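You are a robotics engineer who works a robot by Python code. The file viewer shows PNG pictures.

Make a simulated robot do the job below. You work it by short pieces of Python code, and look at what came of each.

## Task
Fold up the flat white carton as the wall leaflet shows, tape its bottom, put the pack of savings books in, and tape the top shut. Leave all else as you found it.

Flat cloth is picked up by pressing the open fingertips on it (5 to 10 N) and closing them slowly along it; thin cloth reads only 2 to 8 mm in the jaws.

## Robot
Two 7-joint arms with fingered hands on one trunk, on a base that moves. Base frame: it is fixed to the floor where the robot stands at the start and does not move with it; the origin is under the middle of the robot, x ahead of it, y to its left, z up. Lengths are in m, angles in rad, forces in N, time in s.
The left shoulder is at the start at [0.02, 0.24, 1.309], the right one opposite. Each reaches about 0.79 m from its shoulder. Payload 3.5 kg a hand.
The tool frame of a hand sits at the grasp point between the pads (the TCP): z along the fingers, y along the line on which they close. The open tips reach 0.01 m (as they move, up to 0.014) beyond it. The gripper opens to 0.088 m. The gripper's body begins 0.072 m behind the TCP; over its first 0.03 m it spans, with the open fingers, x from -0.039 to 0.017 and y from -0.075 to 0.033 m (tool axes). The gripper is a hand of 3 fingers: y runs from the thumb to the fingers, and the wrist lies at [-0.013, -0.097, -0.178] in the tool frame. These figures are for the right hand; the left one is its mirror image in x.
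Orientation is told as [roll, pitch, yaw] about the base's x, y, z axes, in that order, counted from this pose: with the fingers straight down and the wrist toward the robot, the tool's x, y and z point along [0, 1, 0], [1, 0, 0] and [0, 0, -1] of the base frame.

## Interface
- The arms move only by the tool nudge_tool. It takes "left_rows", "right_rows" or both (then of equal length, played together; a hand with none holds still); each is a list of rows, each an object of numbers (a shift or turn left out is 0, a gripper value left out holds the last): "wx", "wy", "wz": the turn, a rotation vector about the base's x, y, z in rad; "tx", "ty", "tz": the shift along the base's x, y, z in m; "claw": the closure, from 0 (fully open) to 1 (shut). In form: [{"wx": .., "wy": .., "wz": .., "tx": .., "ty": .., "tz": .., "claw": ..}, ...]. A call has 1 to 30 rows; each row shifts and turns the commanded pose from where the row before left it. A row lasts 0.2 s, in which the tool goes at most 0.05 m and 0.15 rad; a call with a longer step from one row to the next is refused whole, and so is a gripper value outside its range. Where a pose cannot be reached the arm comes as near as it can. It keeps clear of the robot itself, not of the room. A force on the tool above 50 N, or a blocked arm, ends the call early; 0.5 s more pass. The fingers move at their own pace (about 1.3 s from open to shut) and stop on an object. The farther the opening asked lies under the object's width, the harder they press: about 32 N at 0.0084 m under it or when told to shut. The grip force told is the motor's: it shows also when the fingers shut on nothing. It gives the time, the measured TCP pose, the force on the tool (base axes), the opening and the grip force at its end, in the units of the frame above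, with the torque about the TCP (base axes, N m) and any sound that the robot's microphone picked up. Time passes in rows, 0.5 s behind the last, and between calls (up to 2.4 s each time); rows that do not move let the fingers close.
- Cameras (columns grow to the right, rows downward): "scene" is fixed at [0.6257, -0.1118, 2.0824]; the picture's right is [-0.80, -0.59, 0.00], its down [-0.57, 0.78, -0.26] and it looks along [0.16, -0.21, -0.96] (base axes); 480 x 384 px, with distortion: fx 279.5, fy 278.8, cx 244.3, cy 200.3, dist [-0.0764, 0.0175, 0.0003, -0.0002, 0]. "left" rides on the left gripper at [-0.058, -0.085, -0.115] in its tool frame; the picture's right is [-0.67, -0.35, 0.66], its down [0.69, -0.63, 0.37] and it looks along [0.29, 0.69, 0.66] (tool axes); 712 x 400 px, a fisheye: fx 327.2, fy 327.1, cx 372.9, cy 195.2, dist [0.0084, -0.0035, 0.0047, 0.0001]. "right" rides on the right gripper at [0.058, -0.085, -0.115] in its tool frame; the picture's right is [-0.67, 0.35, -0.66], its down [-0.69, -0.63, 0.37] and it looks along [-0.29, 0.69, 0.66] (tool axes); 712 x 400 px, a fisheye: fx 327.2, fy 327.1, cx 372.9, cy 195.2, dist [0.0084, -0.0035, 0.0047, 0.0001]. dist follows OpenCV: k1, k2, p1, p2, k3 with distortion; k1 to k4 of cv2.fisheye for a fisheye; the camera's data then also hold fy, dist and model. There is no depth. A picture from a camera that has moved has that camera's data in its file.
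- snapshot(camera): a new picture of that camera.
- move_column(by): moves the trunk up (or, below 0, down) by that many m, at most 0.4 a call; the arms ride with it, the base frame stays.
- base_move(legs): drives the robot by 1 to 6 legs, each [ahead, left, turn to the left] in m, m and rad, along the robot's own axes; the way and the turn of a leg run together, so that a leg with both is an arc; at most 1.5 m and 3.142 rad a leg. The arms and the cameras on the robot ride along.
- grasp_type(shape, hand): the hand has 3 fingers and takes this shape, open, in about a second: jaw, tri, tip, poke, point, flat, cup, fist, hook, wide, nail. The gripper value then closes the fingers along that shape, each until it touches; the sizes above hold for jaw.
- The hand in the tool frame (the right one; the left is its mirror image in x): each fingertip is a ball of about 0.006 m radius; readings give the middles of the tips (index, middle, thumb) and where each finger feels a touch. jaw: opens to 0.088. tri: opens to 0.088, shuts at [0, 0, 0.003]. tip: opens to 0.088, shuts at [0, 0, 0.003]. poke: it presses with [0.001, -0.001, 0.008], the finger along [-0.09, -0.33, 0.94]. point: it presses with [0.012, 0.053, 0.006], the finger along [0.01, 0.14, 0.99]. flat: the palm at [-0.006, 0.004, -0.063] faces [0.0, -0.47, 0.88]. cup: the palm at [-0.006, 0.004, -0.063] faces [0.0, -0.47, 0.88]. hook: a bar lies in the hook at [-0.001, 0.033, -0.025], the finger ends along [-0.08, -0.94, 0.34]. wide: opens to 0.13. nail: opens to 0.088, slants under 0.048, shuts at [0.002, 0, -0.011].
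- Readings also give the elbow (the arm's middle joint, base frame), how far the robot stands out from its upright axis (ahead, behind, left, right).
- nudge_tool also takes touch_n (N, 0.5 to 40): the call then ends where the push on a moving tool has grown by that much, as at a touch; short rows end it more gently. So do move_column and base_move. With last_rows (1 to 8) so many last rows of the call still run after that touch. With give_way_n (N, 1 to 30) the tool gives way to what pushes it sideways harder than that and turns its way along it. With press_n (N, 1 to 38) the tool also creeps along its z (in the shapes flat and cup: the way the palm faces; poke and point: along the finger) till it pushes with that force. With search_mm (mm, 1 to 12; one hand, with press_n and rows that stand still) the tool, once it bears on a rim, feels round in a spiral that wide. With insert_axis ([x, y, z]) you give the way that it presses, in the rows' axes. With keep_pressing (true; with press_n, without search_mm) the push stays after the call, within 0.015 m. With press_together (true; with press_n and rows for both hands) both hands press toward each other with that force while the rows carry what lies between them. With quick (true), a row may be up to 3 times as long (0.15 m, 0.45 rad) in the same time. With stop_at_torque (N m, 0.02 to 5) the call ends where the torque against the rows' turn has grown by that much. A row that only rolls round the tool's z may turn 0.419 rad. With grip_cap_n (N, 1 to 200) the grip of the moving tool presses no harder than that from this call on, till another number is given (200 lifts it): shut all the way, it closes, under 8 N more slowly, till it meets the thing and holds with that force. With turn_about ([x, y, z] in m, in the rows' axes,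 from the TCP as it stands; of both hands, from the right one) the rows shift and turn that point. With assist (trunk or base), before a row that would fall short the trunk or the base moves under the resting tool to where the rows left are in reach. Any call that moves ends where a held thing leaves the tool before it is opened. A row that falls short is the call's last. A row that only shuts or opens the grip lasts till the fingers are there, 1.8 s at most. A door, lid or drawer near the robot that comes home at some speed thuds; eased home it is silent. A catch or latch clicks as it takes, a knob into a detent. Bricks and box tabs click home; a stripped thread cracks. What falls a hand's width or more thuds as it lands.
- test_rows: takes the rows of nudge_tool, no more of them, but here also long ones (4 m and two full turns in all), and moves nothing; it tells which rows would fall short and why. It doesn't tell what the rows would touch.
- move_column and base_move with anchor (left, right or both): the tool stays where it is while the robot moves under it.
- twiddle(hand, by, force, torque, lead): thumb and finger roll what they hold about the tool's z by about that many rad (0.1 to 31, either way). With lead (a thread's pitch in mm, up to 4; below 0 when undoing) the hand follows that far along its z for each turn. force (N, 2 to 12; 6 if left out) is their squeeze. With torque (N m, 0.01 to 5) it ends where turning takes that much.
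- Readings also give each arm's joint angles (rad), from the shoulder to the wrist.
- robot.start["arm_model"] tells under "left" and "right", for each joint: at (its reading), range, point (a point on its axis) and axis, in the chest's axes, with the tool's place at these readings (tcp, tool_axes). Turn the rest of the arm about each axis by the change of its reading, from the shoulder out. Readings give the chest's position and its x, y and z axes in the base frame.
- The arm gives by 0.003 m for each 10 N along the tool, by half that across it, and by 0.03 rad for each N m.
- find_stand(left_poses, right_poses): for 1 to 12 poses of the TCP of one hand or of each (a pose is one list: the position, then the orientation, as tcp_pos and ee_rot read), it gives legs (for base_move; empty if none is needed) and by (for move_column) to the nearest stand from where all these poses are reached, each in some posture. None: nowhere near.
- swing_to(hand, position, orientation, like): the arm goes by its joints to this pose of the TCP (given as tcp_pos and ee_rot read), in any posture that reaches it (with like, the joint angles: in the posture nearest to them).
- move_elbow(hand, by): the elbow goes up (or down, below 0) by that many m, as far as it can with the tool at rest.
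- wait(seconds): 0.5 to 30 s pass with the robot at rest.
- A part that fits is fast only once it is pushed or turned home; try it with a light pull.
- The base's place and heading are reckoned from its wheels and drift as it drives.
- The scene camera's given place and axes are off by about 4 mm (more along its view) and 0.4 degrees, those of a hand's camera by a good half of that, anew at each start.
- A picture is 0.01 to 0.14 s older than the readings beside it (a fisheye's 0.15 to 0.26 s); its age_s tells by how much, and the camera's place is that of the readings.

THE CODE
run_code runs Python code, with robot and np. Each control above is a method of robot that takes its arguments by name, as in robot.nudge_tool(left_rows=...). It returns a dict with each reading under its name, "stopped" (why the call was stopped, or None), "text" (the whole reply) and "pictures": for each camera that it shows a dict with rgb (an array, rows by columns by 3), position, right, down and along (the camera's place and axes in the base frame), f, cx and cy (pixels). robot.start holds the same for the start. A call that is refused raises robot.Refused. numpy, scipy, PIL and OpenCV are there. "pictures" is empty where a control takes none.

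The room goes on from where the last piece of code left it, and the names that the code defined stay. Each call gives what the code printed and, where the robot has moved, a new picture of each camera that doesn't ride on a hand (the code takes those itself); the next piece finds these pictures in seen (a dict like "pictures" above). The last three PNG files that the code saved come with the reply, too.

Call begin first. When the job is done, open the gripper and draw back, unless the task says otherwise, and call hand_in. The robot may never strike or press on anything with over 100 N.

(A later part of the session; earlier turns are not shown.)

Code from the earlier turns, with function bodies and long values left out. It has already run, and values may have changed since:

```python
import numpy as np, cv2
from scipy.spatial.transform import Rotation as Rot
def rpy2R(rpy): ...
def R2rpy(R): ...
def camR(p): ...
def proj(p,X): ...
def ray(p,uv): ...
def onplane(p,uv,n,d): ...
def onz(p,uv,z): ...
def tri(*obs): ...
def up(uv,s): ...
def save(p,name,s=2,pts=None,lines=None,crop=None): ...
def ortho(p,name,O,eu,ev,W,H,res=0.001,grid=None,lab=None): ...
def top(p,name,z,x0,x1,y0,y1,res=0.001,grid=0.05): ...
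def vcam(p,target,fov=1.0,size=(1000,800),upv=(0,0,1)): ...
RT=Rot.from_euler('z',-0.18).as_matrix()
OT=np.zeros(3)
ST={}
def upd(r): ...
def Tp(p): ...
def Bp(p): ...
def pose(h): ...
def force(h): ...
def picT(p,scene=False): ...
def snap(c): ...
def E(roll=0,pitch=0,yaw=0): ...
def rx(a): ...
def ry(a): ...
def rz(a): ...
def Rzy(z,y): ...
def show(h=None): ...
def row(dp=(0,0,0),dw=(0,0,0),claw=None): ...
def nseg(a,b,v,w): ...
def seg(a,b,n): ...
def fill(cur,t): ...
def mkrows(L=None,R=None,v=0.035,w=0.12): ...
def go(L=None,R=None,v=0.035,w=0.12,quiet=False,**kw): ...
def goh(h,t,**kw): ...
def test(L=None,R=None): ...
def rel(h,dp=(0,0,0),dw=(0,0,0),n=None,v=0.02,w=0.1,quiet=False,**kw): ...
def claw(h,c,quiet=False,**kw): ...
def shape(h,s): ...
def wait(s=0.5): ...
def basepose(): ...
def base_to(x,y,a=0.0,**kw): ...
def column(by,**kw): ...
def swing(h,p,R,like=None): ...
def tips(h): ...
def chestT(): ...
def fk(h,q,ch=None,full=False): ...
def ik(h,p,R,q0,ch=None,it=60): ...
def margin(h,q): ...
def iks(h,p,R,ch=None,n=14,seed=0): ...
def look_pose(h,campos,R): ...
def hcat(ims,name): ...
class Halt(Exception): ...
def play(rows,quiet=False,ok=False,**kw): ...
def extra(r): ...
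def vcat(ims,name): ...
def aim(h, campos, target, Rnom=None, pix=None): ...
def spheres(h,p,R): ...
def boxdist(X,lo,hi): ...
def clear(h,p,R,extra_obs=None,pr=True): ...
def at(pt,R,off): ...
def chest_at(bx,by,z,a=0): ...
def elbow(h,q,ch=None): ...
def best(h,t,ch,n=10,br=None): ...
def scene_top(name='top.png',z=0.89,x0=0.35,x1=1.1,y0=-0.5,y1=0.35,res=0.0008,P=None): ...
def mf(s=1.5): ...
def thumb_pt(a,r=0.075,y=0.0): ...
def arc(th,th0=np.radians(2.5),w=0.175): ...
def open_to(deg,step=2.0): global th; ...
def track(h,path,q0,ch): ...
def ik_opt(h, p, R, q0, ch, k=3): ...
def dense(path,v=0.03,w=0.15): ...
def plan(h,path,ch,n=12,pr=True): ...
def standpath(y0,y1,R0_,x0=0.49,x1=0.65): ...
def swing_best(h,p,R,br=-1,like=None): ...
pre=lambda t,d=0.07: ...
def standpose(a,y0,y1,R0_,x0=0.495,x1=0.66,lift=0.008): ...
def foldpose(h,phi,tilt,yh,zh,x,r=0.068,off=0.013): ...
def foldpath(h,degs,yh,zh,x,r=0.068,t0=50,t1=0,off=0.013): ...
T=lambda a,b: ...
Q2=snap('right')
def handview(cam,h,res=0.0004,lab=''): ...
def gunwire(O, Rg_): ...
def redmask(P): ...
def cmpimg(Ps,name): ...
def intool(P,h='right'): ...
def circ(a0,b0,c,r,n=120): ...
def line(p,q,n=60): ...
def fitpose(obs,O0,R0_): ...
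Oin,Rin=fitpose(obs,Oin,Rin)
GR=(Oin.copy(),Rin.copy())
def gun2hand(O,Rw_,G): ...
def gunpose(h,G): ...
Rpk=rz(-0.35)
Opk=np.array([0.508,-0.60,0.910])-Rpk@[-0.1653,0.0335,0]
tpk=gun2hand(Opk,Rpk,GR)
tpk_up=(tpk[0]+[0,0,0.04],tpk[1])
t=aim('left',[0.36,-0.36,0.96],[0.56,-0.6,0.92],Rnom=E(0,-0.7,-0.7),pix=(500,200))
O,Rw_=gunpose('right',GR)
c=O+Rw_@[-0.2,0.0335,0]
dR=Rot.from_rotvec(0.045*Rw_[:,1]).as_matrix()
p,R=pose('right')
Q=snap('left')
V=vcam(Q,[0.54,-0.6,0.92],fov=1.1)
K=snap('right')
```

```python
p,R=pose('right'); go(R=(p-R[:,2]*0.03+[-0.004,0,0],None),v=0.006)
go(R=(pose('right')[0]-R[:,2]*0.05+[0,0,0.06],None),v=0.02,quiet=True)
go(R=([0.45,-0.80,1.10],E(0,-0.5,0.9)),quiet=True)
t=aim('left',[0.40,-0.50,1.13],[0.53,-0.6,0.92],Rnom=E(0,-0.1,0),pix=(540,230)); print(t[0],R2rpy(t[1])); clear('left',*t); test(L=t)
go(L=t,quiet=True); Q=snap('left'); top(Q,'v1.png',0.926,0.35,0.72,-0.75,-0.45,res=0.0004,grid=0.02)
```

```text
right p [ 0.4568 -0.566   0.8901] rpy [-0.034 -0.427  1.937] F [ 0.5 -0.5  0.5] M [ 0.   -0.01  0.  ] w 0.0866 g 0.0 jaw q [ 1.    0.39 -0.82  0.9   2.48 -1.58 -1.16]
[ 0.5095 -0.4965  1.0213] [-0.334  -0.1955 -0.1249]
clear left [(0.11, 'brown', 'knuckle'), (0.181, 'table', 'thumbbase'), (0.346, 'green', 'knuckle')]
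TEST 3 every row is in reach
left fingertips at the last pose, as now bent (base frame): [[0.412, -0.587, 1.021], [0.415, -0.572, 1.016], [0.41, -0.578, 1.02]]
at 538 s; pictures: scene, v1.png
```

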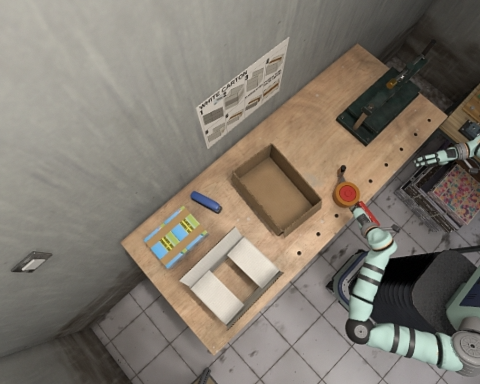

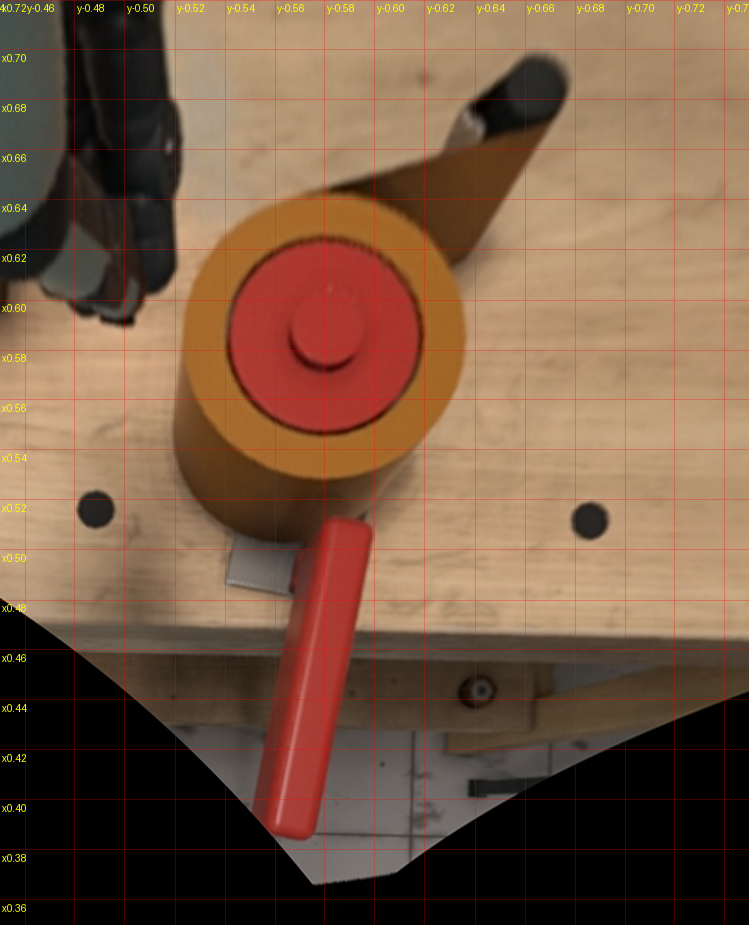

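```python
HOLES=np.array([[0.545,-0.115-0.12*k] for k in range(-3,10)])
def find_holes(P,zc=0.879):
    res=0.001; x0,x1,y0,y1=0.47,0.62,-1.25,0.3
    im=np.array(top(P,None,zc,x0,x1,y0,y1,res,None)).astype(float); g=im.mean(2)
    bg=cv2.medianBlur(g.astype(np.uint8),51).astype(float)
    m=((g<0.6*bg)&(bg>60)).astype(np.uint8); n,lab,st,ce=cv2.connectedComponentsWithStats(m); out=[]
    for i in range(1,n):
        w,h,a=st[i,2],st[i,3],st[i,4]
        if 14<=w<=25 and 14<=h<=25 and a>0.66*w*h:
            X=np.array([x1-ce[i,1]*res,y1-ce[i,0]*res,zc]); d=X-P['position']
            if -d[2]/np.linalg.norm(d)>0.35 and np.linalg.norm(d)<0.6: out.append(X[:2])
    return np.array(out)
def recal(Ps,apply=True):
    global RT,OT
    H=np.vstack([h for h in map(find_holes,Ps) if len(h)]); ref=HOLES[np.argmin(np.linalg.norm(H[:,None]-HOLES,axis=2),1)]
    hm,rm=H.mean(0),ref.mean(0); a=0
    if np.ptp(ref[:,1])>0.2:
        A=H-hm; B=ref-rm; a=np.arctan2((A[:,0]*B[:,1]-A[:,1]*B[:,0]).sum(),(A*B).sum())
    Rc=rz(a); tc=np.r_[rm,0]-Rc@np.r_[hm,0]   # true = Rc@meas+tc
    print('holes',np.round(H,3).tolist(),'rot',round(a,4),'shift at holes',np.round(rm-hm,4),'resid',np.round(np.abs((np.c_[H,0*H[:,0]]@Rc.T+tc)[:,:2]-ref).max(),4))
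    if apply: RT=RT@Rc.T; OT=OT-RT@tc
    return Rc,tc
Qg=Q
print(find_holes(Q))
go(L=([0.40,-0.33,1.22],E(0,-0.6,0)),R=([0.42,-0.74,1.2],E(0,-0.6,0.3)),quiet=True)
column(1.33-ST['chest position'][2])
base_to(0.0,0.0,0); show()
go(R=([0.46,-0.30,1.12],E(0,-0.05,0.1)),quiet=True)
Q2=snap('right'); save(Q2,'right.png'); print(find_holes(Q2))
```

```text
[[ 0.5439 -0.4852]
 [ 0.5383 -0.7284]
 [ 0.5355 -0.8503]
 [ 0.5326 -0.9722]]
   >> left hand out of reach, approached as far as the arm can: row 8 (row 8: joint 4 at its end (1 is at the shoulder); short by 0.004 m and 0.0 rad)
left p [ 0.4143 -0.3487  1.1956] rpy [-0.046 -0.551 -0.008] F [-0.1 -0.  -0.3] M [ 0.03 -0.01 -0.02] w 0.0001 g 7.8 jaw q [ 0.82  0.98 -0.23  2.52  1.3  -2.12  1.74]
right p [ 0.4252 -0.7453  1.1889] rpy [-0.011 -0.585  0.372] F [-0.2  0.4  0. ] M [ 0.01 -0.01  0.03] w 0.0819 g 0.2 jaw q [ 0.84  1.45 -0.46  2.43  1.08 -1.13  1.37]
Traceback (most recent call last):
  File "code84", line 26, in <module>
    go(L=([0.40,-0.33,1.22],E(0,-0.6,0)),R=([0.42,-0.74,1.2],E(0,-0.6,0.3)),quiet=True)
    ~~^^^^^^^^^^^^^^^^^^^^^^^^^^^^^^^^^^^^^^^^^^^^^^^^^^^^^^^^^^^^^^^^^^^^^^^^^^^^^^^^^
  File "code16", line 11, in play
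    show(); raise Halt(str(r['stopped']))
            ^^^^^^^^^^^^^^^^^^^^^^^^^^^^^
Halt: None
at 543 s; pictures: scene
```

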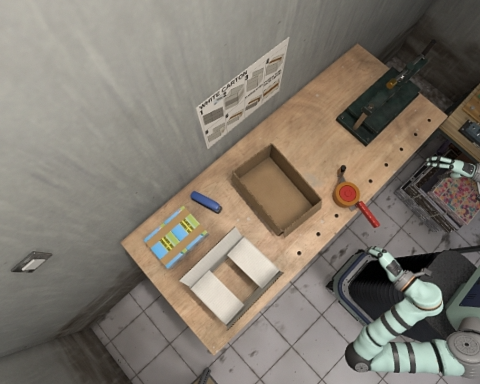

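```python
Rc,tc=recal([Qg]); print(basepose())
GUNPARK=(Rc@np.array([0.512,-0.591,0.908])+tc, Rc@np.array([0.385,-0.565,0.908])+tc); print(GUNPARK)
column(1.33-ST['chest position'][2])
bx,by=basepose()[0]
go(L=([bx+0.45,by+0.2,1.15],E(0,-0.6,0)),R=([bx+0.45,by-0.22,1.15],E(0,-0.5,0.1)),quiet=True)
print(ST['stands out'])
base_to(0.0,0.0,0); show()
go(R=([0.46,-0.30,1.12],E(0,-0.05,0.1)),quiet=True)
Q2=snap('right'); save(Q2,'right.png'); print(find_holes(Q2))
```

```text
holes [[0.544, -0.485], [0.538, -0.728], [0.536, -0.85], [0.533, -0.972]] rot 0.0232 shift at holes [0.0074 0.014 ] resid 0.0039
(array([-0.0343, -0.5489]), np.float64(0.020244814880982898))
(array([ 0.5155, -0.5776,  0.908 ]), array([ 0.3879, -0.5546,  0.908 ]))
chest [-0.0574 -0.5521  1.3291] [-0.406, 0.048]
[0.496, 0.26, 0.542, 0.571]
base (array([ 0.0026, -0.0134]), np.float64(-0.02075518511901711)) [0.496, 0.254, 0.54, 0.573]
left p [0.46   0.1721 1.1522] rpy [-0.    -0.594 -0.037] F [0.3 0.1 0. ] M [-0.03  0.03  0.01] w 0.0001 g 8.5 jaw q [ 0.52  1.   -0.74  2.41  0.44 -1.61  1.73]
right p [ 0.4437 -0.2494  1.1523] rpy [ 0.003 -0.503  0.057] F [ 0.1  0.2 -0.6] M [-0.04  0.03  0.02] w 0.0819 g 0.1 jaw q [ 0.45  1.17 -0.61  2.42  0.59 -1.41  1.62]
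[[ 0.5301  0.0042]
 [ 0.5302 -0.1165]
 [ 0.53   -0.2373]
 [ 0.5298 -0.3585]]
at 555 s; pictures: scene, right.png
```

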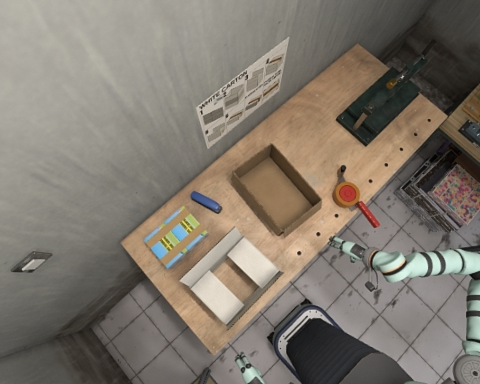

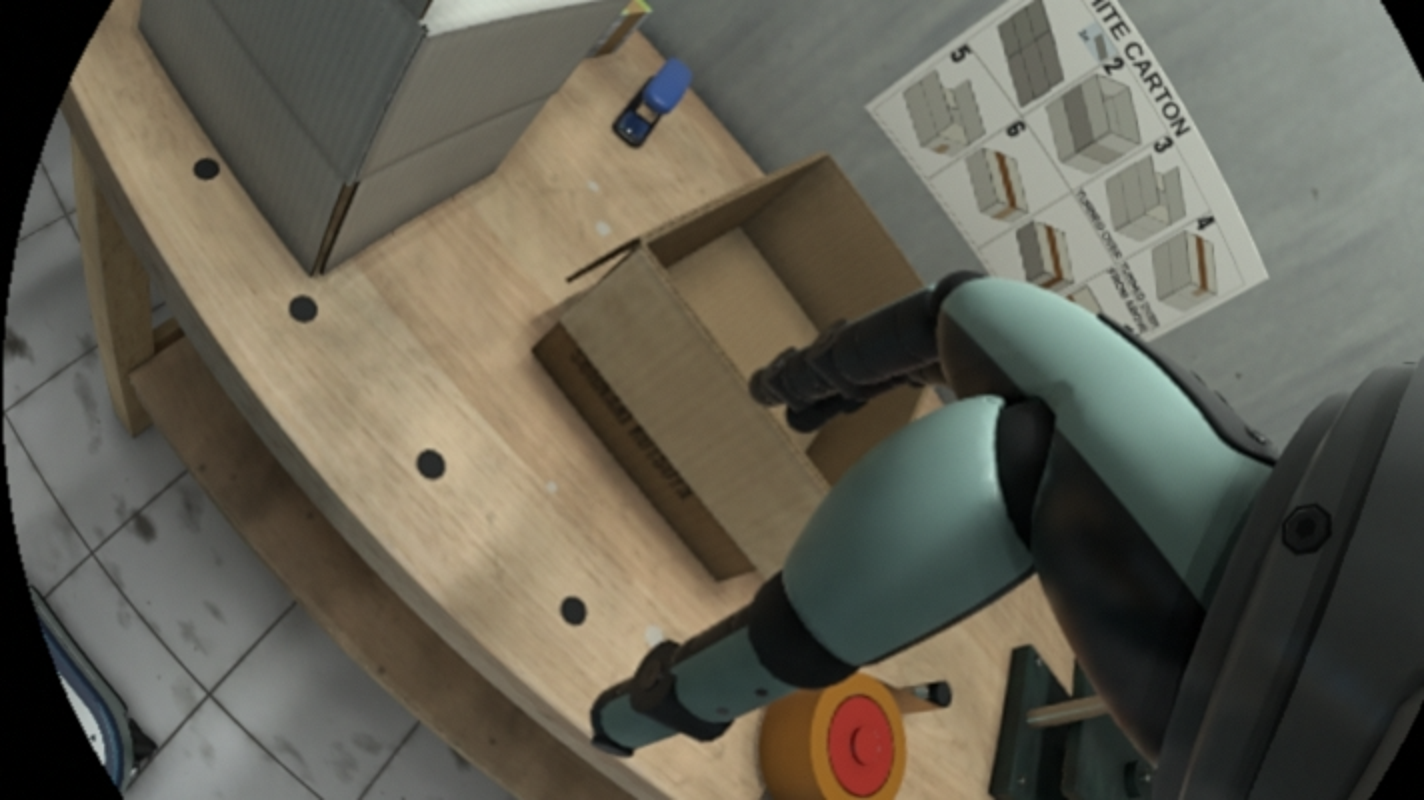

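```python
recal([Q2])
def lfold(h,deg,xh,zh,y,r=0.068,off=0.015,tau=0.0,yaw=1.25,pitch=-0.3):
    s=1 if h=='left' else -1   # inward direction along x (left hand: near flap)
    ph=np.radians(deg); d=np.array([s*np.sin(ph),0,np.cos(ph)]); n=np.array([-s*np.cos(ph),0,np.sin(ph)])
    R=ry(-s*tau)@E(0,pitch,-s*yaw)
    return (np.array([xh,y,zh])+r*d+off*n,R)
DL=[-12,-5,0,15,30,45,60,75,90]; DR=[-42,-20,0,15,30,45,60,75,90]
def lpaths(xn,xf,yc,zh=1.074):
    L=[lfold('left',d,xn,zh,yc+np.interp(d,[30,90],[0.008,0.02]),off=np.interp(d,[0,90],[0.017,0.012]),tau=np.interp(d,[0,90],[0.6,0.05])) for d in DL]
    R=[lfold('right',d,xf,zh,yc-np.interp(d,[30,90],[0.008,0.02]),off=np.interp(d,[0,90],[0.017,0.012]),tau=np.interp(d,[-40,0,45,90],[-0.4,0.0,0.1,0.0])) for d in DR]
    return L,R
fL,fR=lpaths(0.56,0.738,0.035)
for bx,z in[(0.17,1.33),(0.2,1.33),(0.2,1.28)]:
    ch=chest_at(bx,0.02,z); print(bx,z); plan('left',fL,ch,n=8); plan('right',fR,ch,n=8)
```

```text
holes [[0.53, 0.004], [0.53, -0.117], [0.53, -0.237], [0.53, -0.359]] rot 0.0009 shift at holes [0.0149 0.002 ] resid 0.0015
0.17 1.33
left 0.09 [ 0.54  0.83 -0.84  2.43  0.67 -0.92  0.24] -> [ 0.86  0.81 -0.93  1.8   1.62 -0.82 -0.14] elb [0.35 0.45 1.16] [0.42 0.43 1.22]
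left 0.08 [ 1.68  0.96 -2.07  2.43  2.4   0.96 -1.88] -> [ 1.43  0.95 -1.7   1.81  1.89 -0.19 -0.37] elb [0.46 0.41 1.41] [0.46 0.42 1.35]
left 0.07 [ 1.1   1.06 -1.44  2.44  0.15 -0.79  1.01] -> [ 0.84  0.79 -0.89  1.8   1.61 -0.86 -0.13] elb [0.41 0.47 1.29] [0.41 0.42 1.21]
right 0.84 [ 1.09  0.46 -0.87  1.09  1.8  -0.69 -0.86] -> [ 0.97  0.66 -0.94  1.55  1.75 -0.88 -0.23] elb [ 0.47 -0.28  1.23] [ 0.45 -0.34  1.22]
right 0.77 [ 1.14  0.51 -1.    1.1  -1.55  0.61  1.93] -> [ 1.53  0.78 -1.79  1.56 -0.57  0.25  2.02] elb [ 0.48 -0.29  1.25] [ 0.48 -0.33  1.36]
right 0.76 [ 1.33  0.58 -1.39  1.1  -0.95  0.38  1.77] -> [ 1.54  0.78 -1.8   1.56 -0.55  0.25  2.  ] elb [ 0.49 -0.29  1.3 ] [ 0.48 -0.33  1.36]
0.2 1.33
left no path
right 0.82 [ 1.09  0.58 -1.01  1.3   1.7  -0.57 -0.68] -> [ 0.97  0.73 -1.01  1.7   1.66 -0.8  -0.11] elb [ 0.5  -0.31  1.24] [ 0.47 -0.36  1.23]
right 0.67 [ 1.41  0.67 -1.58  1.3  -0.76  0.19  1.82] -> [ 1.6   0.81 -1.9   1.7  -0.3   0.11  1.86] elb [ 0.52 -0.31  1.33] [ 0.51 -0.33  1.38]
right 0.66 [ 1.11  0.59 -1.04  1.3  -1.7   0.55  2.18] -> [ 1.6   0.81 -1.9   1.7  -0.27  0.11  1.84] elb [ 0.5  -0.31  1.24] [ 0.51 -0.33  1.38]
0.2 1.28
left no path
right 0.76 [ 1.17  0.62 -0.96  1.37  1.67 -0.67 -0.53] -> [ 1.04  0.77 -0.93  1.76  1.7  -0.92  0.01] elb [ 0.51 -0.32  1.21] [ 0.48 -0.36  1.19]
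right 0.63 [ 1.57  0.74 -1.64  1.38 -0.77  0.19  1.94] -> [ 1.77  0.87 -1.93  1.76 -0.32  0.15  1.96] elb [ 0.52 -0.31  1.32] [ 0.5  -0.33  1.38]
right 0.63 [ 1.18  0.63 -0.98  1.37 -1.79  0.65  2.27] -> [ 1.77  0.87 -1.94  1.76 -0.31  0.15  1.96] elb [ 0.51 -0.32  1.21] [ 0.5  -0.33  1.38]
at 555 s; pictures: none, as the robot has not moved
```

```python
bx,by=basepose()[0]
go(L=([bx+0.44,by+0.25,1.22],E(0,-0.2,-1.1)),R=([bx+0.44,by-0.2,1.22],E(0,-0.2,1.1)),quiet=True)
claw('right',1,quiet=True,grip_cap_n=8)
base_to(0.14,0.02,0); show(); print(Tp(ST['left_elbow']))
Q=snap('left'); Q2=snap('right'); Rc,tc=recal([Q,Q2])
Q=snap('left'); Q2=snap('right'); save(Q,'left.png'); save(Q2,'right.png')
```

```text
base (array([0.1445, 0.0238]), np.float64(-0.003877908604483643)) [0.474, 0.245, 0.59, 0.568]
left p [0.5781 0.2792 1.2189] rpy [-0.002 -0.201 -1.084] F [ 1.2 -0.9 -0.2] M [0.02 0.02 0.03] w 0.0001 g 7.6 jaw q [ 0.96  1.57 -0.87  1.94  2.42 -0.96 -0.4 ]
right p [ 0.5843 -0.1699  1.2187] rpy [-0.002 -0.202  1.123] F [0.5 0.6 0. ] M [-0.04 -0.01 -0.02] w 0.0 g 7.9 jaw q [ 0.82  1.24 -0.53  1.96  2.12 -1.22 -0.01]
[0.2715 0.5422 1.3764]
holes [[0.553, -0.003], [0.55, 0.004], [0.55, -0.117]] rot 0 shift at holes [-0.006   0.0035] resid 0.0043
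at 568 s; pictures: scene, left.png, right.png
```

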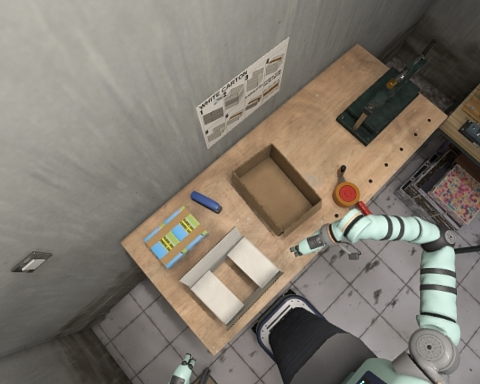

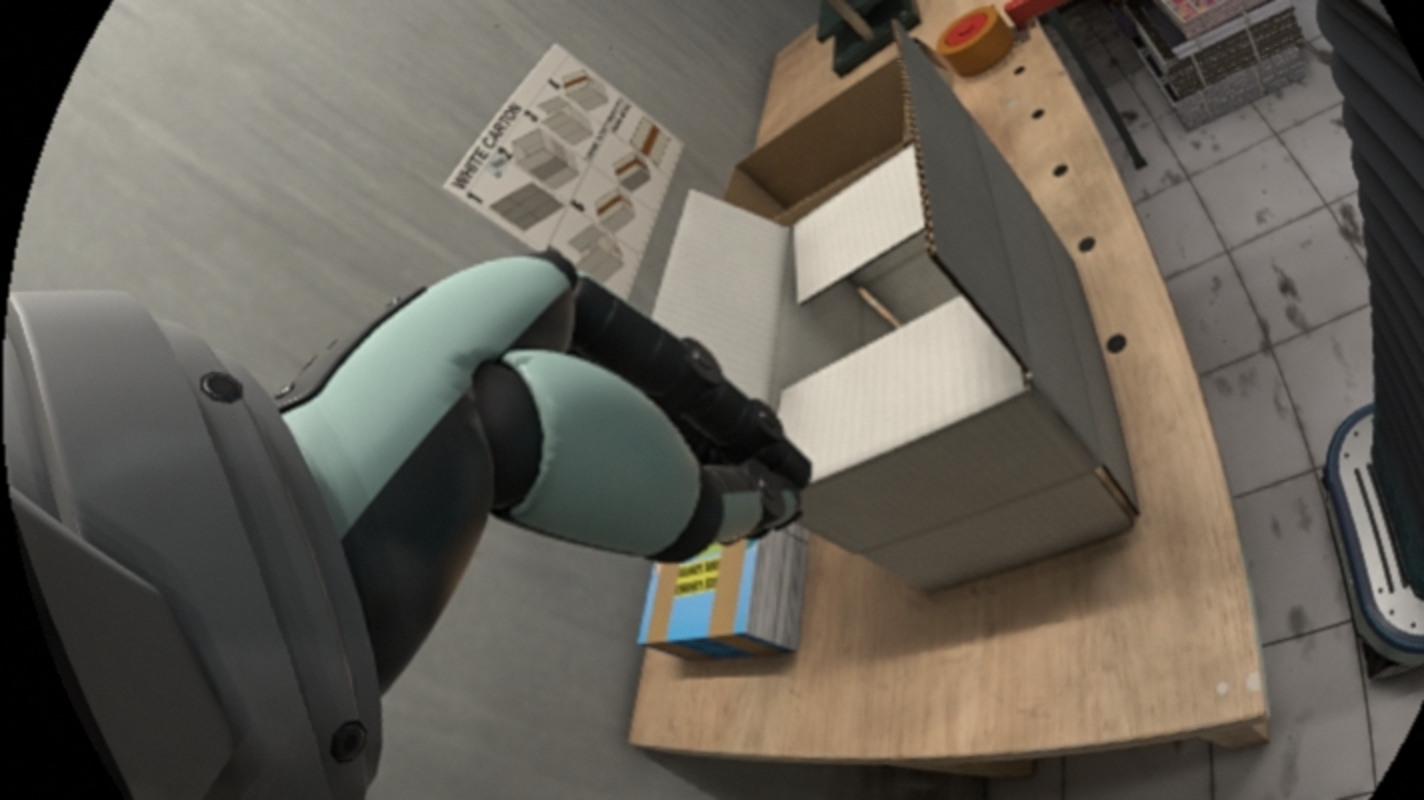

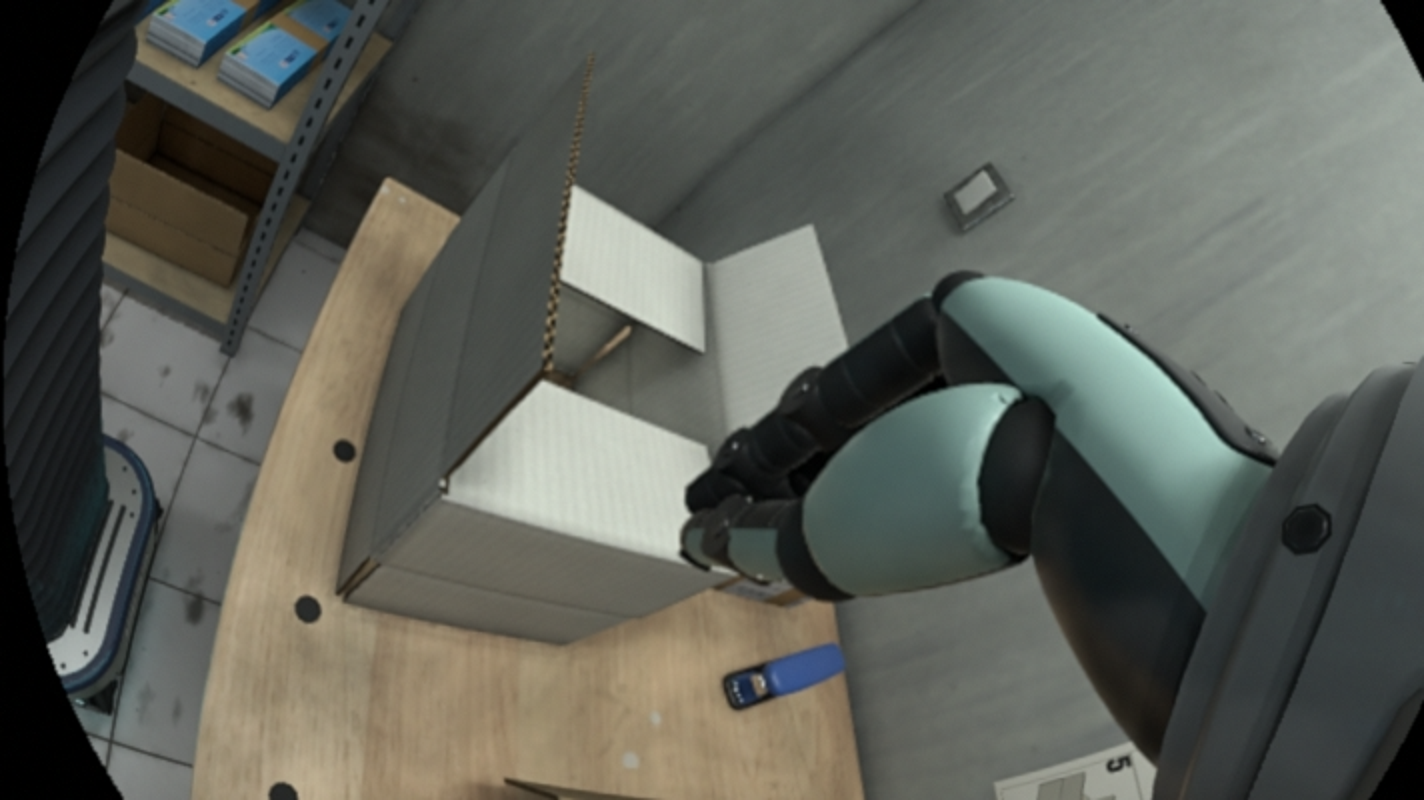

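```python
T=lambda a,b:tri((Q2,up(a,2)),(Q,up(b,2)))
print('near flap top right',T((546,370),(897,28)))
print('near flap top left',T((592,57),(932,251)))
print('R flap far tip',T((707,446),(800,303)))
print('L flap far tip',T((703,351),(780,390)))
for nm,P_,uv,z in[('NR',Q2,(445,490),1.074),('NL',Q,(1028,383),1.074),('FR',Q,(790,226),1.074),('FL',Q2,(706,262),1.074),('far flap top L',Q2,(812,225),1.157),('far flap top R',Q,(691,190),1.157)]: print(nm,onz(P_,up(uv,2),z))
r=upd(robot.move_elbow(hand='left',by=-0.15)); extra(r); print(Tp(ST['left_elbow'])); show('left')
```

```text
near flap top right (array([ 0.559 , -0.0954,  1.162 ]), array([0.0002, 0.0002]))
near flap top left (array([0.5539, 0.1506, 1.1649]), array([0.0003, 0.0003]))
R flap far tip (array([ 0.7334, -0.0053,  1.064 ]), array([0.0001, 0.0001]))
L flap far tip (array([0.7381, 0.0785, 1.0663]), array([0.0023, 0.0023]))
NR [ 0.5617 -0.1022  1.074 ]
NL [0.5588 0.1574 1.074 ]
FR [ 0.7453 -0.0996  1.074 ]
FL [0.7386 0.171  1.074 ]
far flap top L [0.7774 0.1738 1.157 ]
far flap top R [ 0.7844 -0.102   1.157 ]
[0.298  0.5075 1.2216]
left p [0.5683 0.2809 1.2191] rpy [ 0.    -0.203 -1.082] F [ 0.1 -0.9  0. ] M [-0.03 -0.01  0.02] w 0.0001 g 8.1 jaw q [ 0.54  1.03 -0.04  1.91  2.17 -1.68  0.08]
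at 569 s; pictures: scene
```

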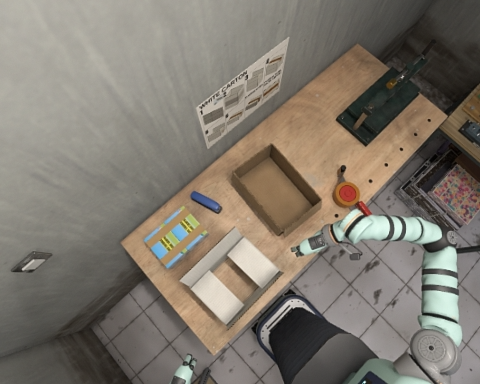

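```python
base_to(0.14,-0.02,0)
Q2=snap('right'); recal([Q2])
fL,fR=lpaths(0.560,0.740,0.031,1.073)
upL=(fL[0][0]+[-0.01,0.03,0.07],fL[0][1]); upR=(fR[0][0]+[-0.01,-0.03,0.085],fR[0][1])
print(fL[0][0],fR[0][0])
test(L=[upL]+fL,R=[upR]+fR)
go(L=[upL,fL[0]],R=[upR,fR[0]],v=0.025)
Q=snap('left'); Q2=snap('right'); save(Q,'left.png'); save(Q2,'right.png'); print(Tp(ST['left_elbow']))
```

```text
base (array([ 0.1345, -0.0229]), np.float64(-0.002877908604483642)) [0.472, 0.246, 0.555, 0.575]
holes [[0.547, 0.0], [0.546, -0.121], [0.545, -0.242]] rot 0.0093 shift at holes [-0.001   0.0057] resid 0.0011
[0.5292 0.039  1.136 ] [0.7981 0.023  1.1122]
TEST 12 every row is in reach
left fingertips at the last pose, as now bent (base frame): [[0.622, -0.092, 1.082], [0.637, -0.088, 1.082], [0.628, -0.086, 1.083]]
right fingertips at the last pose, as now bent (base frame): [[0.66, -0.126, 1.084], [0.67, -0.137, 1.083], [0.661, -0.135, 1.084]]
   >> left_touch: [-, [0.0094, -0.0008, 0.0056], -] | right_touch: [-, -, [0.0081, -0.0225, -0.039]]
left p [0.5266 0.0437 1.1357] rpy [ 0.634 -0.426 -1.486] F [-5.   0.   3.8] M [-0.01 -0.04  0.03] w 0.0001 g 8.2 jaw q [ 0.21  0.38 -0.3   2.31  1.21 -1.29 -0.46]
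right p [0.7946 0.0256 1.1183] rpy [-0.404 -0.389  1.396] F [ 7.6 -4.4 13.5] M [-0.3   0.54  0.31] w 0.0 g 8.3 jaw q [ 1.17  0.2  -0.6   0.7   1.74 -0.86 -1.04]
[0.2348 0.323  1.0635]
at 577 s; pictures: scene, left.png, right.png
```

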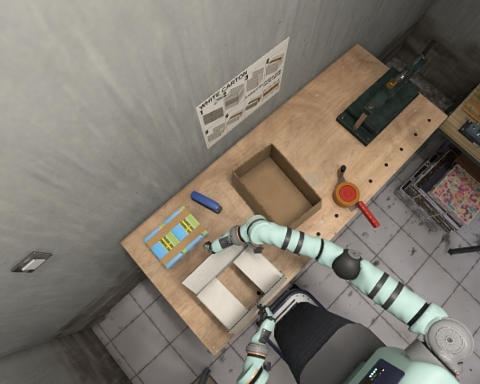

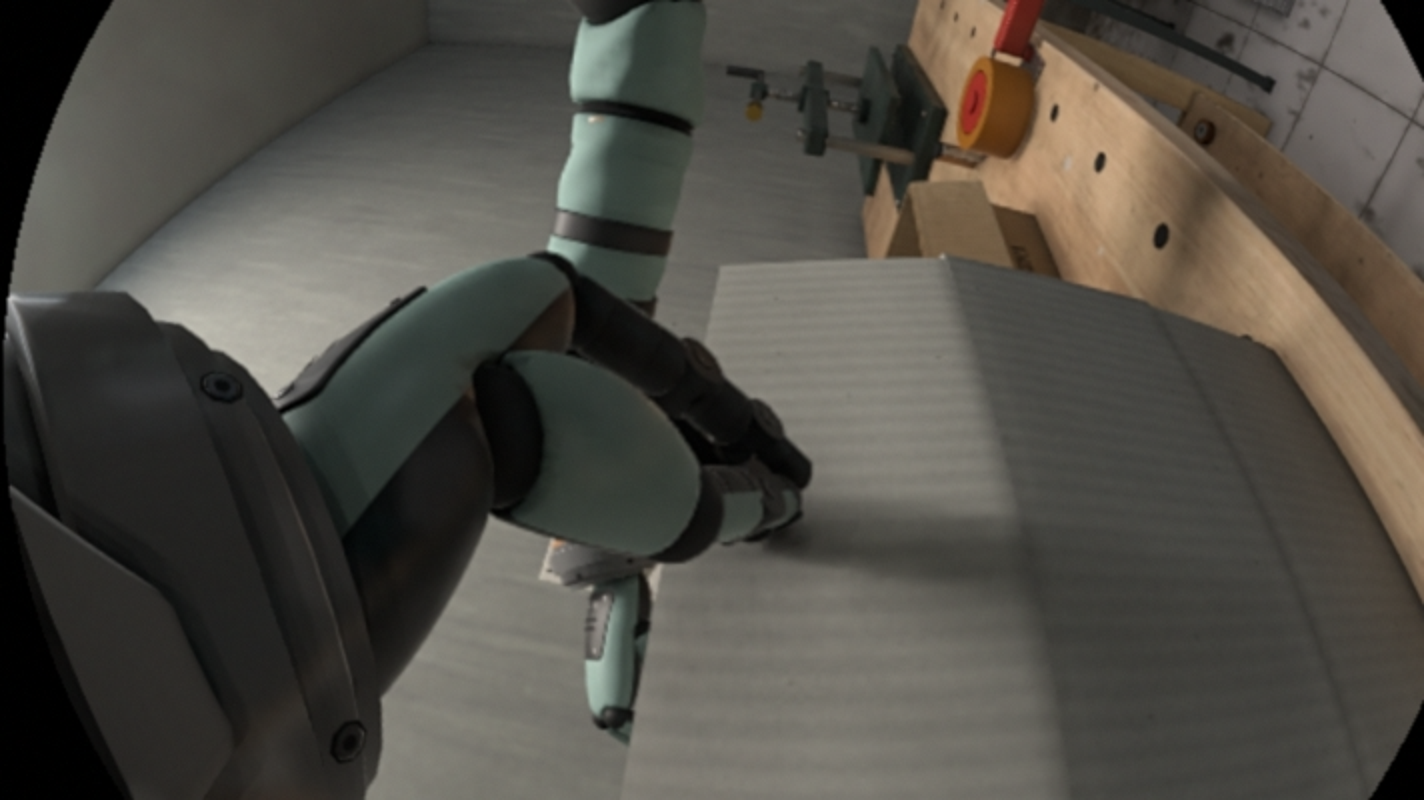

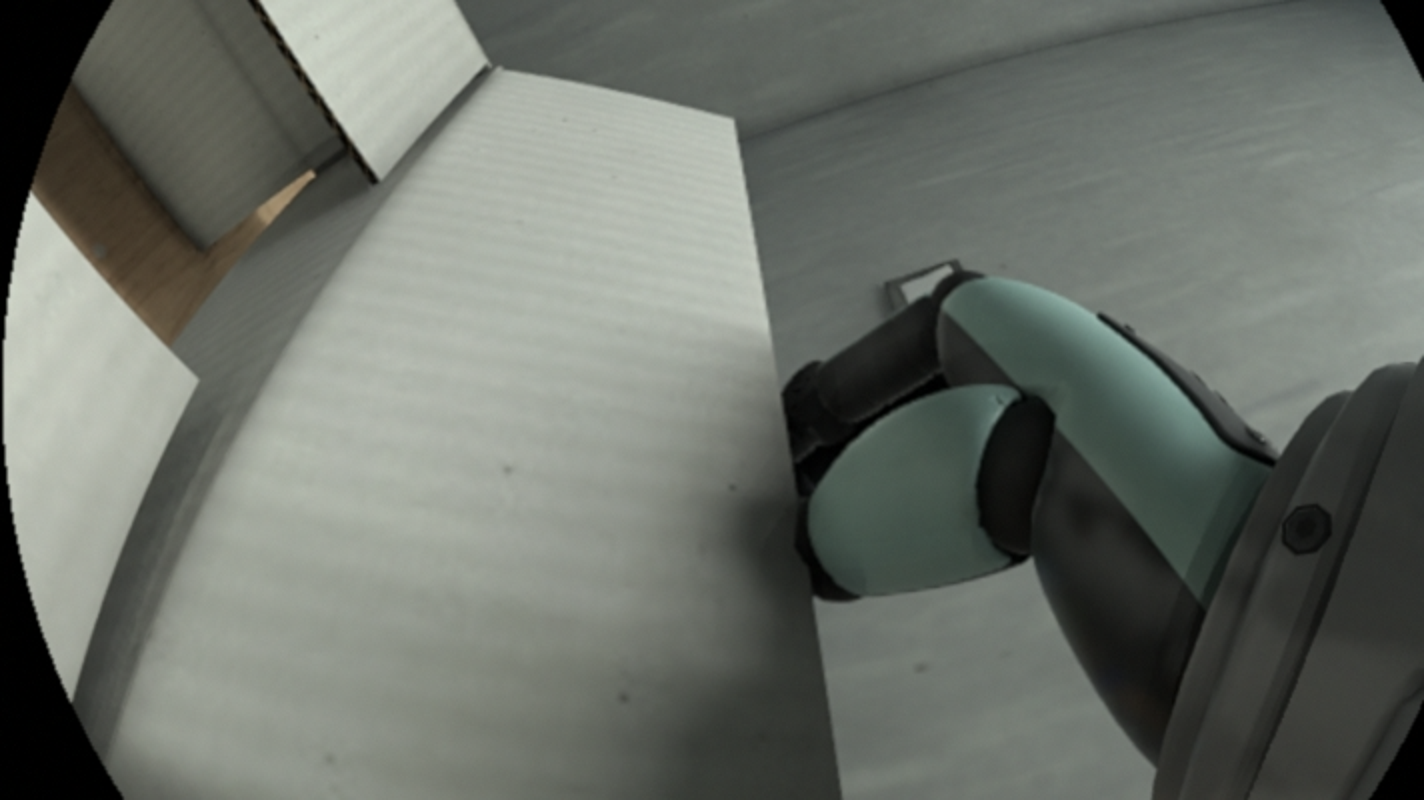

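```python
rel('right',[0.012,0,0.075],v=0.01)
rel('left',[-0.03,0,0.02],v=0.01)
go(R=([0.66,-0.12,1.24],E(0,-0.15,1.2)),L=([0.54,0.2,1.23],E(0,-0.15,-1.1)),quiet=True)
Q=snap('left'); Q2=snap('right'); save(Q,'left.png'); save(Q2,'right.png')
S=scene_top(z=1.073,x0=0.45,x1=0.9,y0=-0.25,y1=0.3,res=0.0005)
```

```text
right p [0.8095 0.0291 1.1868] rpy [-0.412 -0.394  1.393] F [-0.1 -0.1  1. ] M [ 0.02 -0.01 -0.01] w 0.0 g 8.0 jaw q [ 1.29  0.23 -0.58  0.7   1.74 -0.94 -0.91]
left p [0.4986 0.0428 1.1555] rpy [ 0.631 -0.425 -1.484] F [-0.8  0.7  0. ] M [ 0.01  0.   -0.01] w 0.0001 g 8.5 jaw q [ 0.19  0.39 -0.3   2.44  1.19 -1.38 -0.33]
at 585 s; pictures: scene, left.png, right.png, top.png
```

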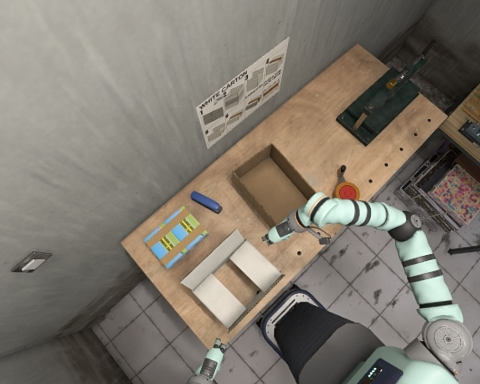

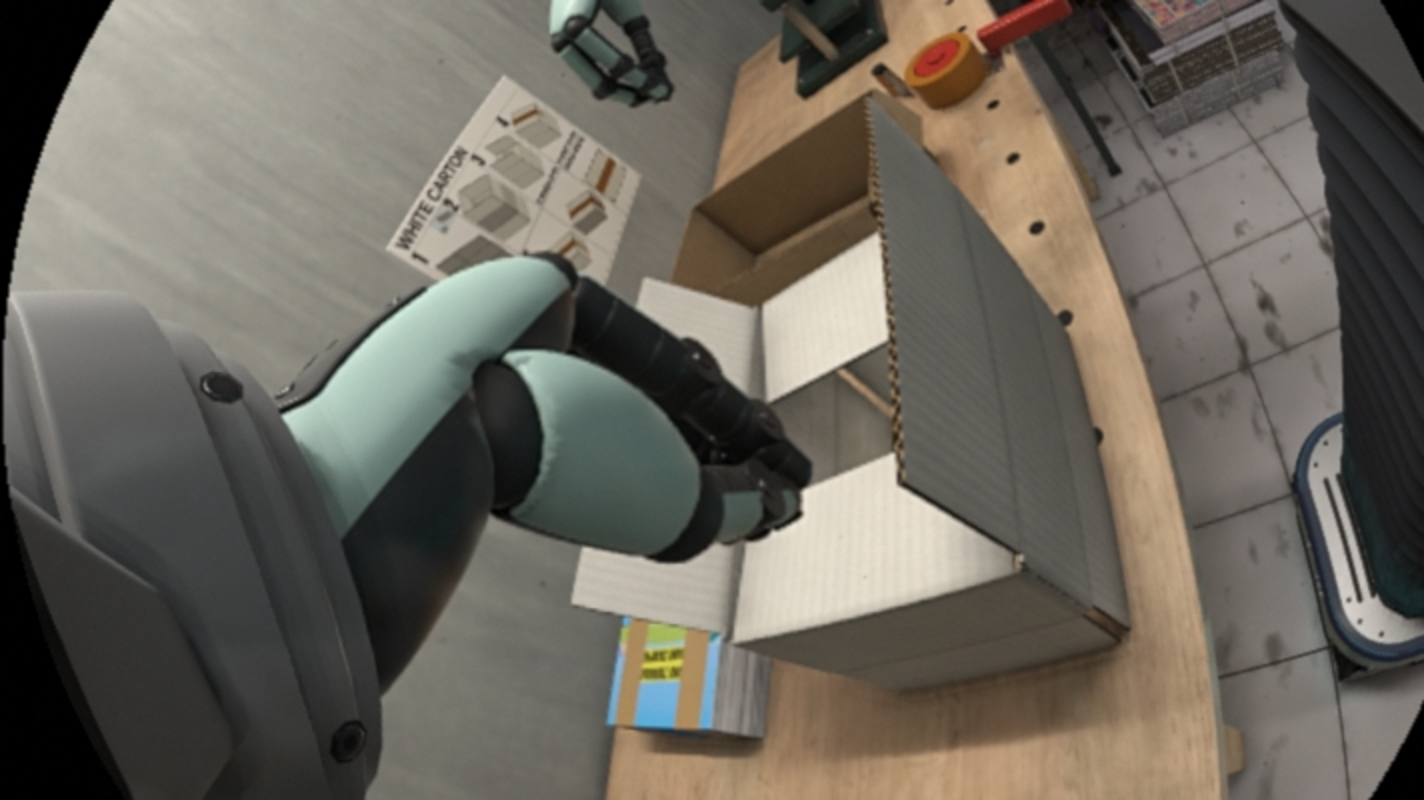

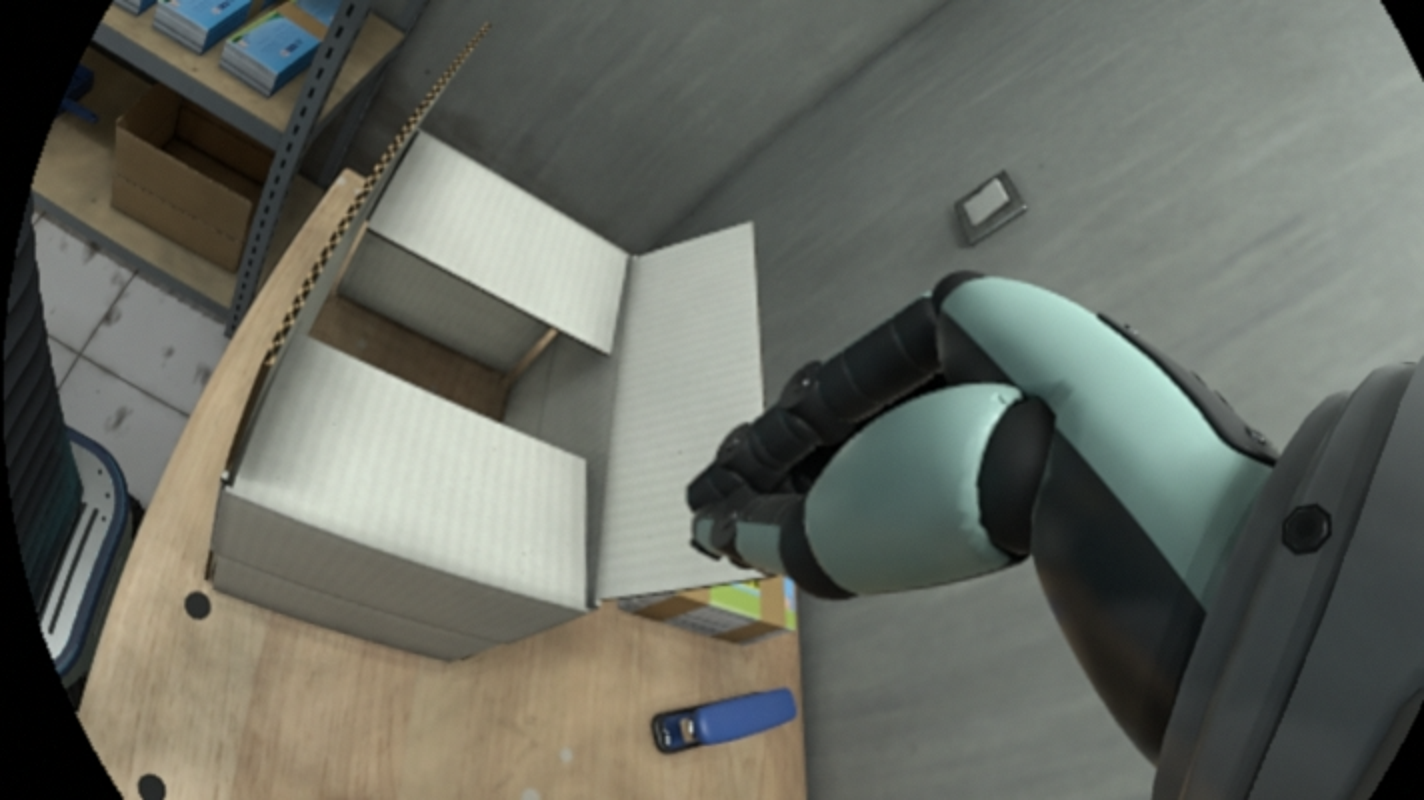

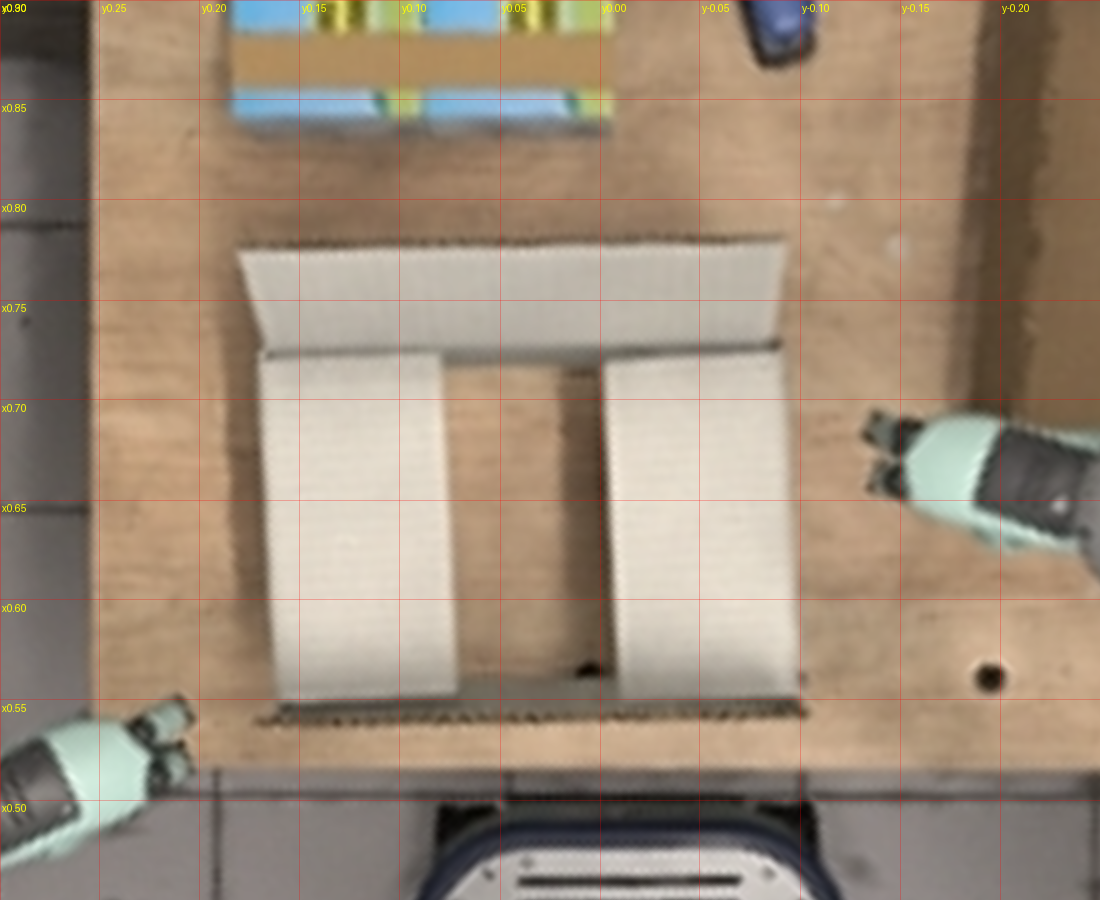

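```python
print('far flap top L',onz(Q2,up((752,222),2),1.152),'FL',onz(Q2,up((634,256),2),1.073),'FR',onz(Q2,up((598,605),2),1.073),'NR',onz(Q2,up((226,482),2),1.073),'NL',onz(Q,up((1020,566),2),1.073))
xn,xf,yc=0.546,0.726,0.032
def farpose(deg):
    ph=np.radians(deg); d=np.array([-np.sin(ph),0,np.cos(ph)]); n=np.array([np.cos(ph),0,np.sin(ph)]); H=np.array([xf,yc-np.interp(deg,[30,90],[0.002,0.02]),1.073])
    R=E(0,np.interp(deg,[30,90],[0,-0.15]),np.interp(deg,[30,90],[0.9,1.25]))
    if deg<=0: return (H+0.091*d+[0.019,0,-0.017],R)
    return (H+np.interp(deg,[0,45],[0.074,0.068])*d+np.interp(deg,[0,45,90],[0.019,0.014,0.012])*n,R)
DR=[-45,-30,-15,0,15,30,45,60,75,90]; DL=[-16,-5,-2,0,15,30,45,60,75,90]
fR=[farpose(d) for d in DR]; fR[0]=(fR[1][0]+[0.012,0,0],fR[1][1])
fL=[lfold('left',d,xn,1.073,yc+np.interp(d,[30,90],[0.004,0.02]),off=np.interp(d,[0,90],[0.016,0.012]),tau=np.interp(d,[0,90],[0.6,0.05])) for d in DL]
upR=(fR[0][0]+[0,0,0.05],fR[0][1]); upL=(fL[0][0]+[-0.01,0.02,0.05],fL[0][1])
print(fR[0][0]); test(L=[upL]+fL,R=[upR]+fR)
```

```text
far flap top L [0.7685 0.1812 1.152 ] FL [0.7252 0.1775 1.073 ] FR [ 0.7319 -0.0823  1.073 ] NR [ 0.5484 -0.0931  1.073 ] NL [0.5419 0.1688 1.073 ]
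[0.8025 0.03   1.1348]
TEST 12 right hand would fall short: row 2, 3, 4 (row 2: the arm is stretched; short by 0.032 m and 0.052 rad; another posture of the arm reaches the last pose; with assist the robot looks for a place from which the rows are in reach)
left fingertips at the last pose, as now bent (base frame): [[0.607, -0.093, 1.084], [0.621, -0.087, 1.083], [0.613, -0.087, 1.084]]
right fingertips at the last pose, as now bent (base frame): [[0.647, -0.127, 1.082], [0.657, -0.139, 1.082], [0.648, -0.136, 1.083]]
at 587 s; pictures: scene
```

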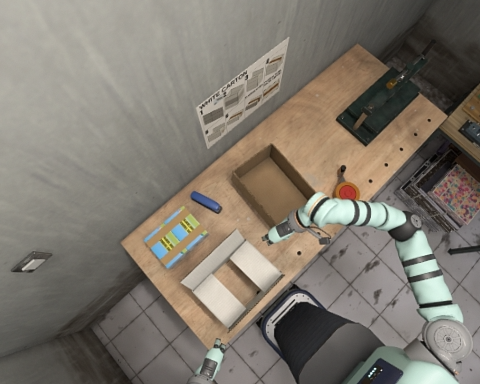

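```python
base_to(0.18,-0.01,0)
Q2=snap('right'); recal([Q2]); Q2=snap('right'); save(Q2,'right.png')
xn,xf,yc=0.545,0.728,0.042
fR=[farpose(d) for d in DR]; fR[0]=(fR[1][0]+[0.010,0,0],fR[1][1])
fL=[lfold('left',d,xn,1.073,yc+np.interp(d,[30,90],[0.004,0.02]),off=np.interp(d,[0,90],[0.016,0.012]),tau=np.interp(d,[0,90],[0.35,0.05]),yaw=1.45) for d in DL]
upR=(fR[0][0]+[0,0,0.045],fR[0][1]); upL=(fL[0][0]+[0,0.02,0.05],fL[0][1])
test(L=[upL]+fL,R=[upR]+fR)
save(Q2,'right.png',pts=[[xf,0.177,1.073],[xf,-0.085,1.073],[xn,-0.093,1.073],[0.772,0.18,1.152]])
```

```text
base (array([ 0.1807, -0.0086]), np.float64(0.009448322223251232)) [0.559, 0.252, 0.557, 0.477]
holes [[0.548, -0.107]] rot 0 shift at holes [-0.003  -0.0084] resid 0.0
TEST 12 every row is in reach
left fingertips at the last pose, as now bent (base frame): [[0.606, -0.074, 1.086], [0.621, -0.071, 1.086], [0.613, -0.069, 1.087]]
right fingertips at the last pose, as now bent (base frame): [[0.65, -0.11, 1.083], [0.66, -0.121, 1.083], [0.651, -0.118, 1.084]]
at 591 s; pictures: scene, right.png
```

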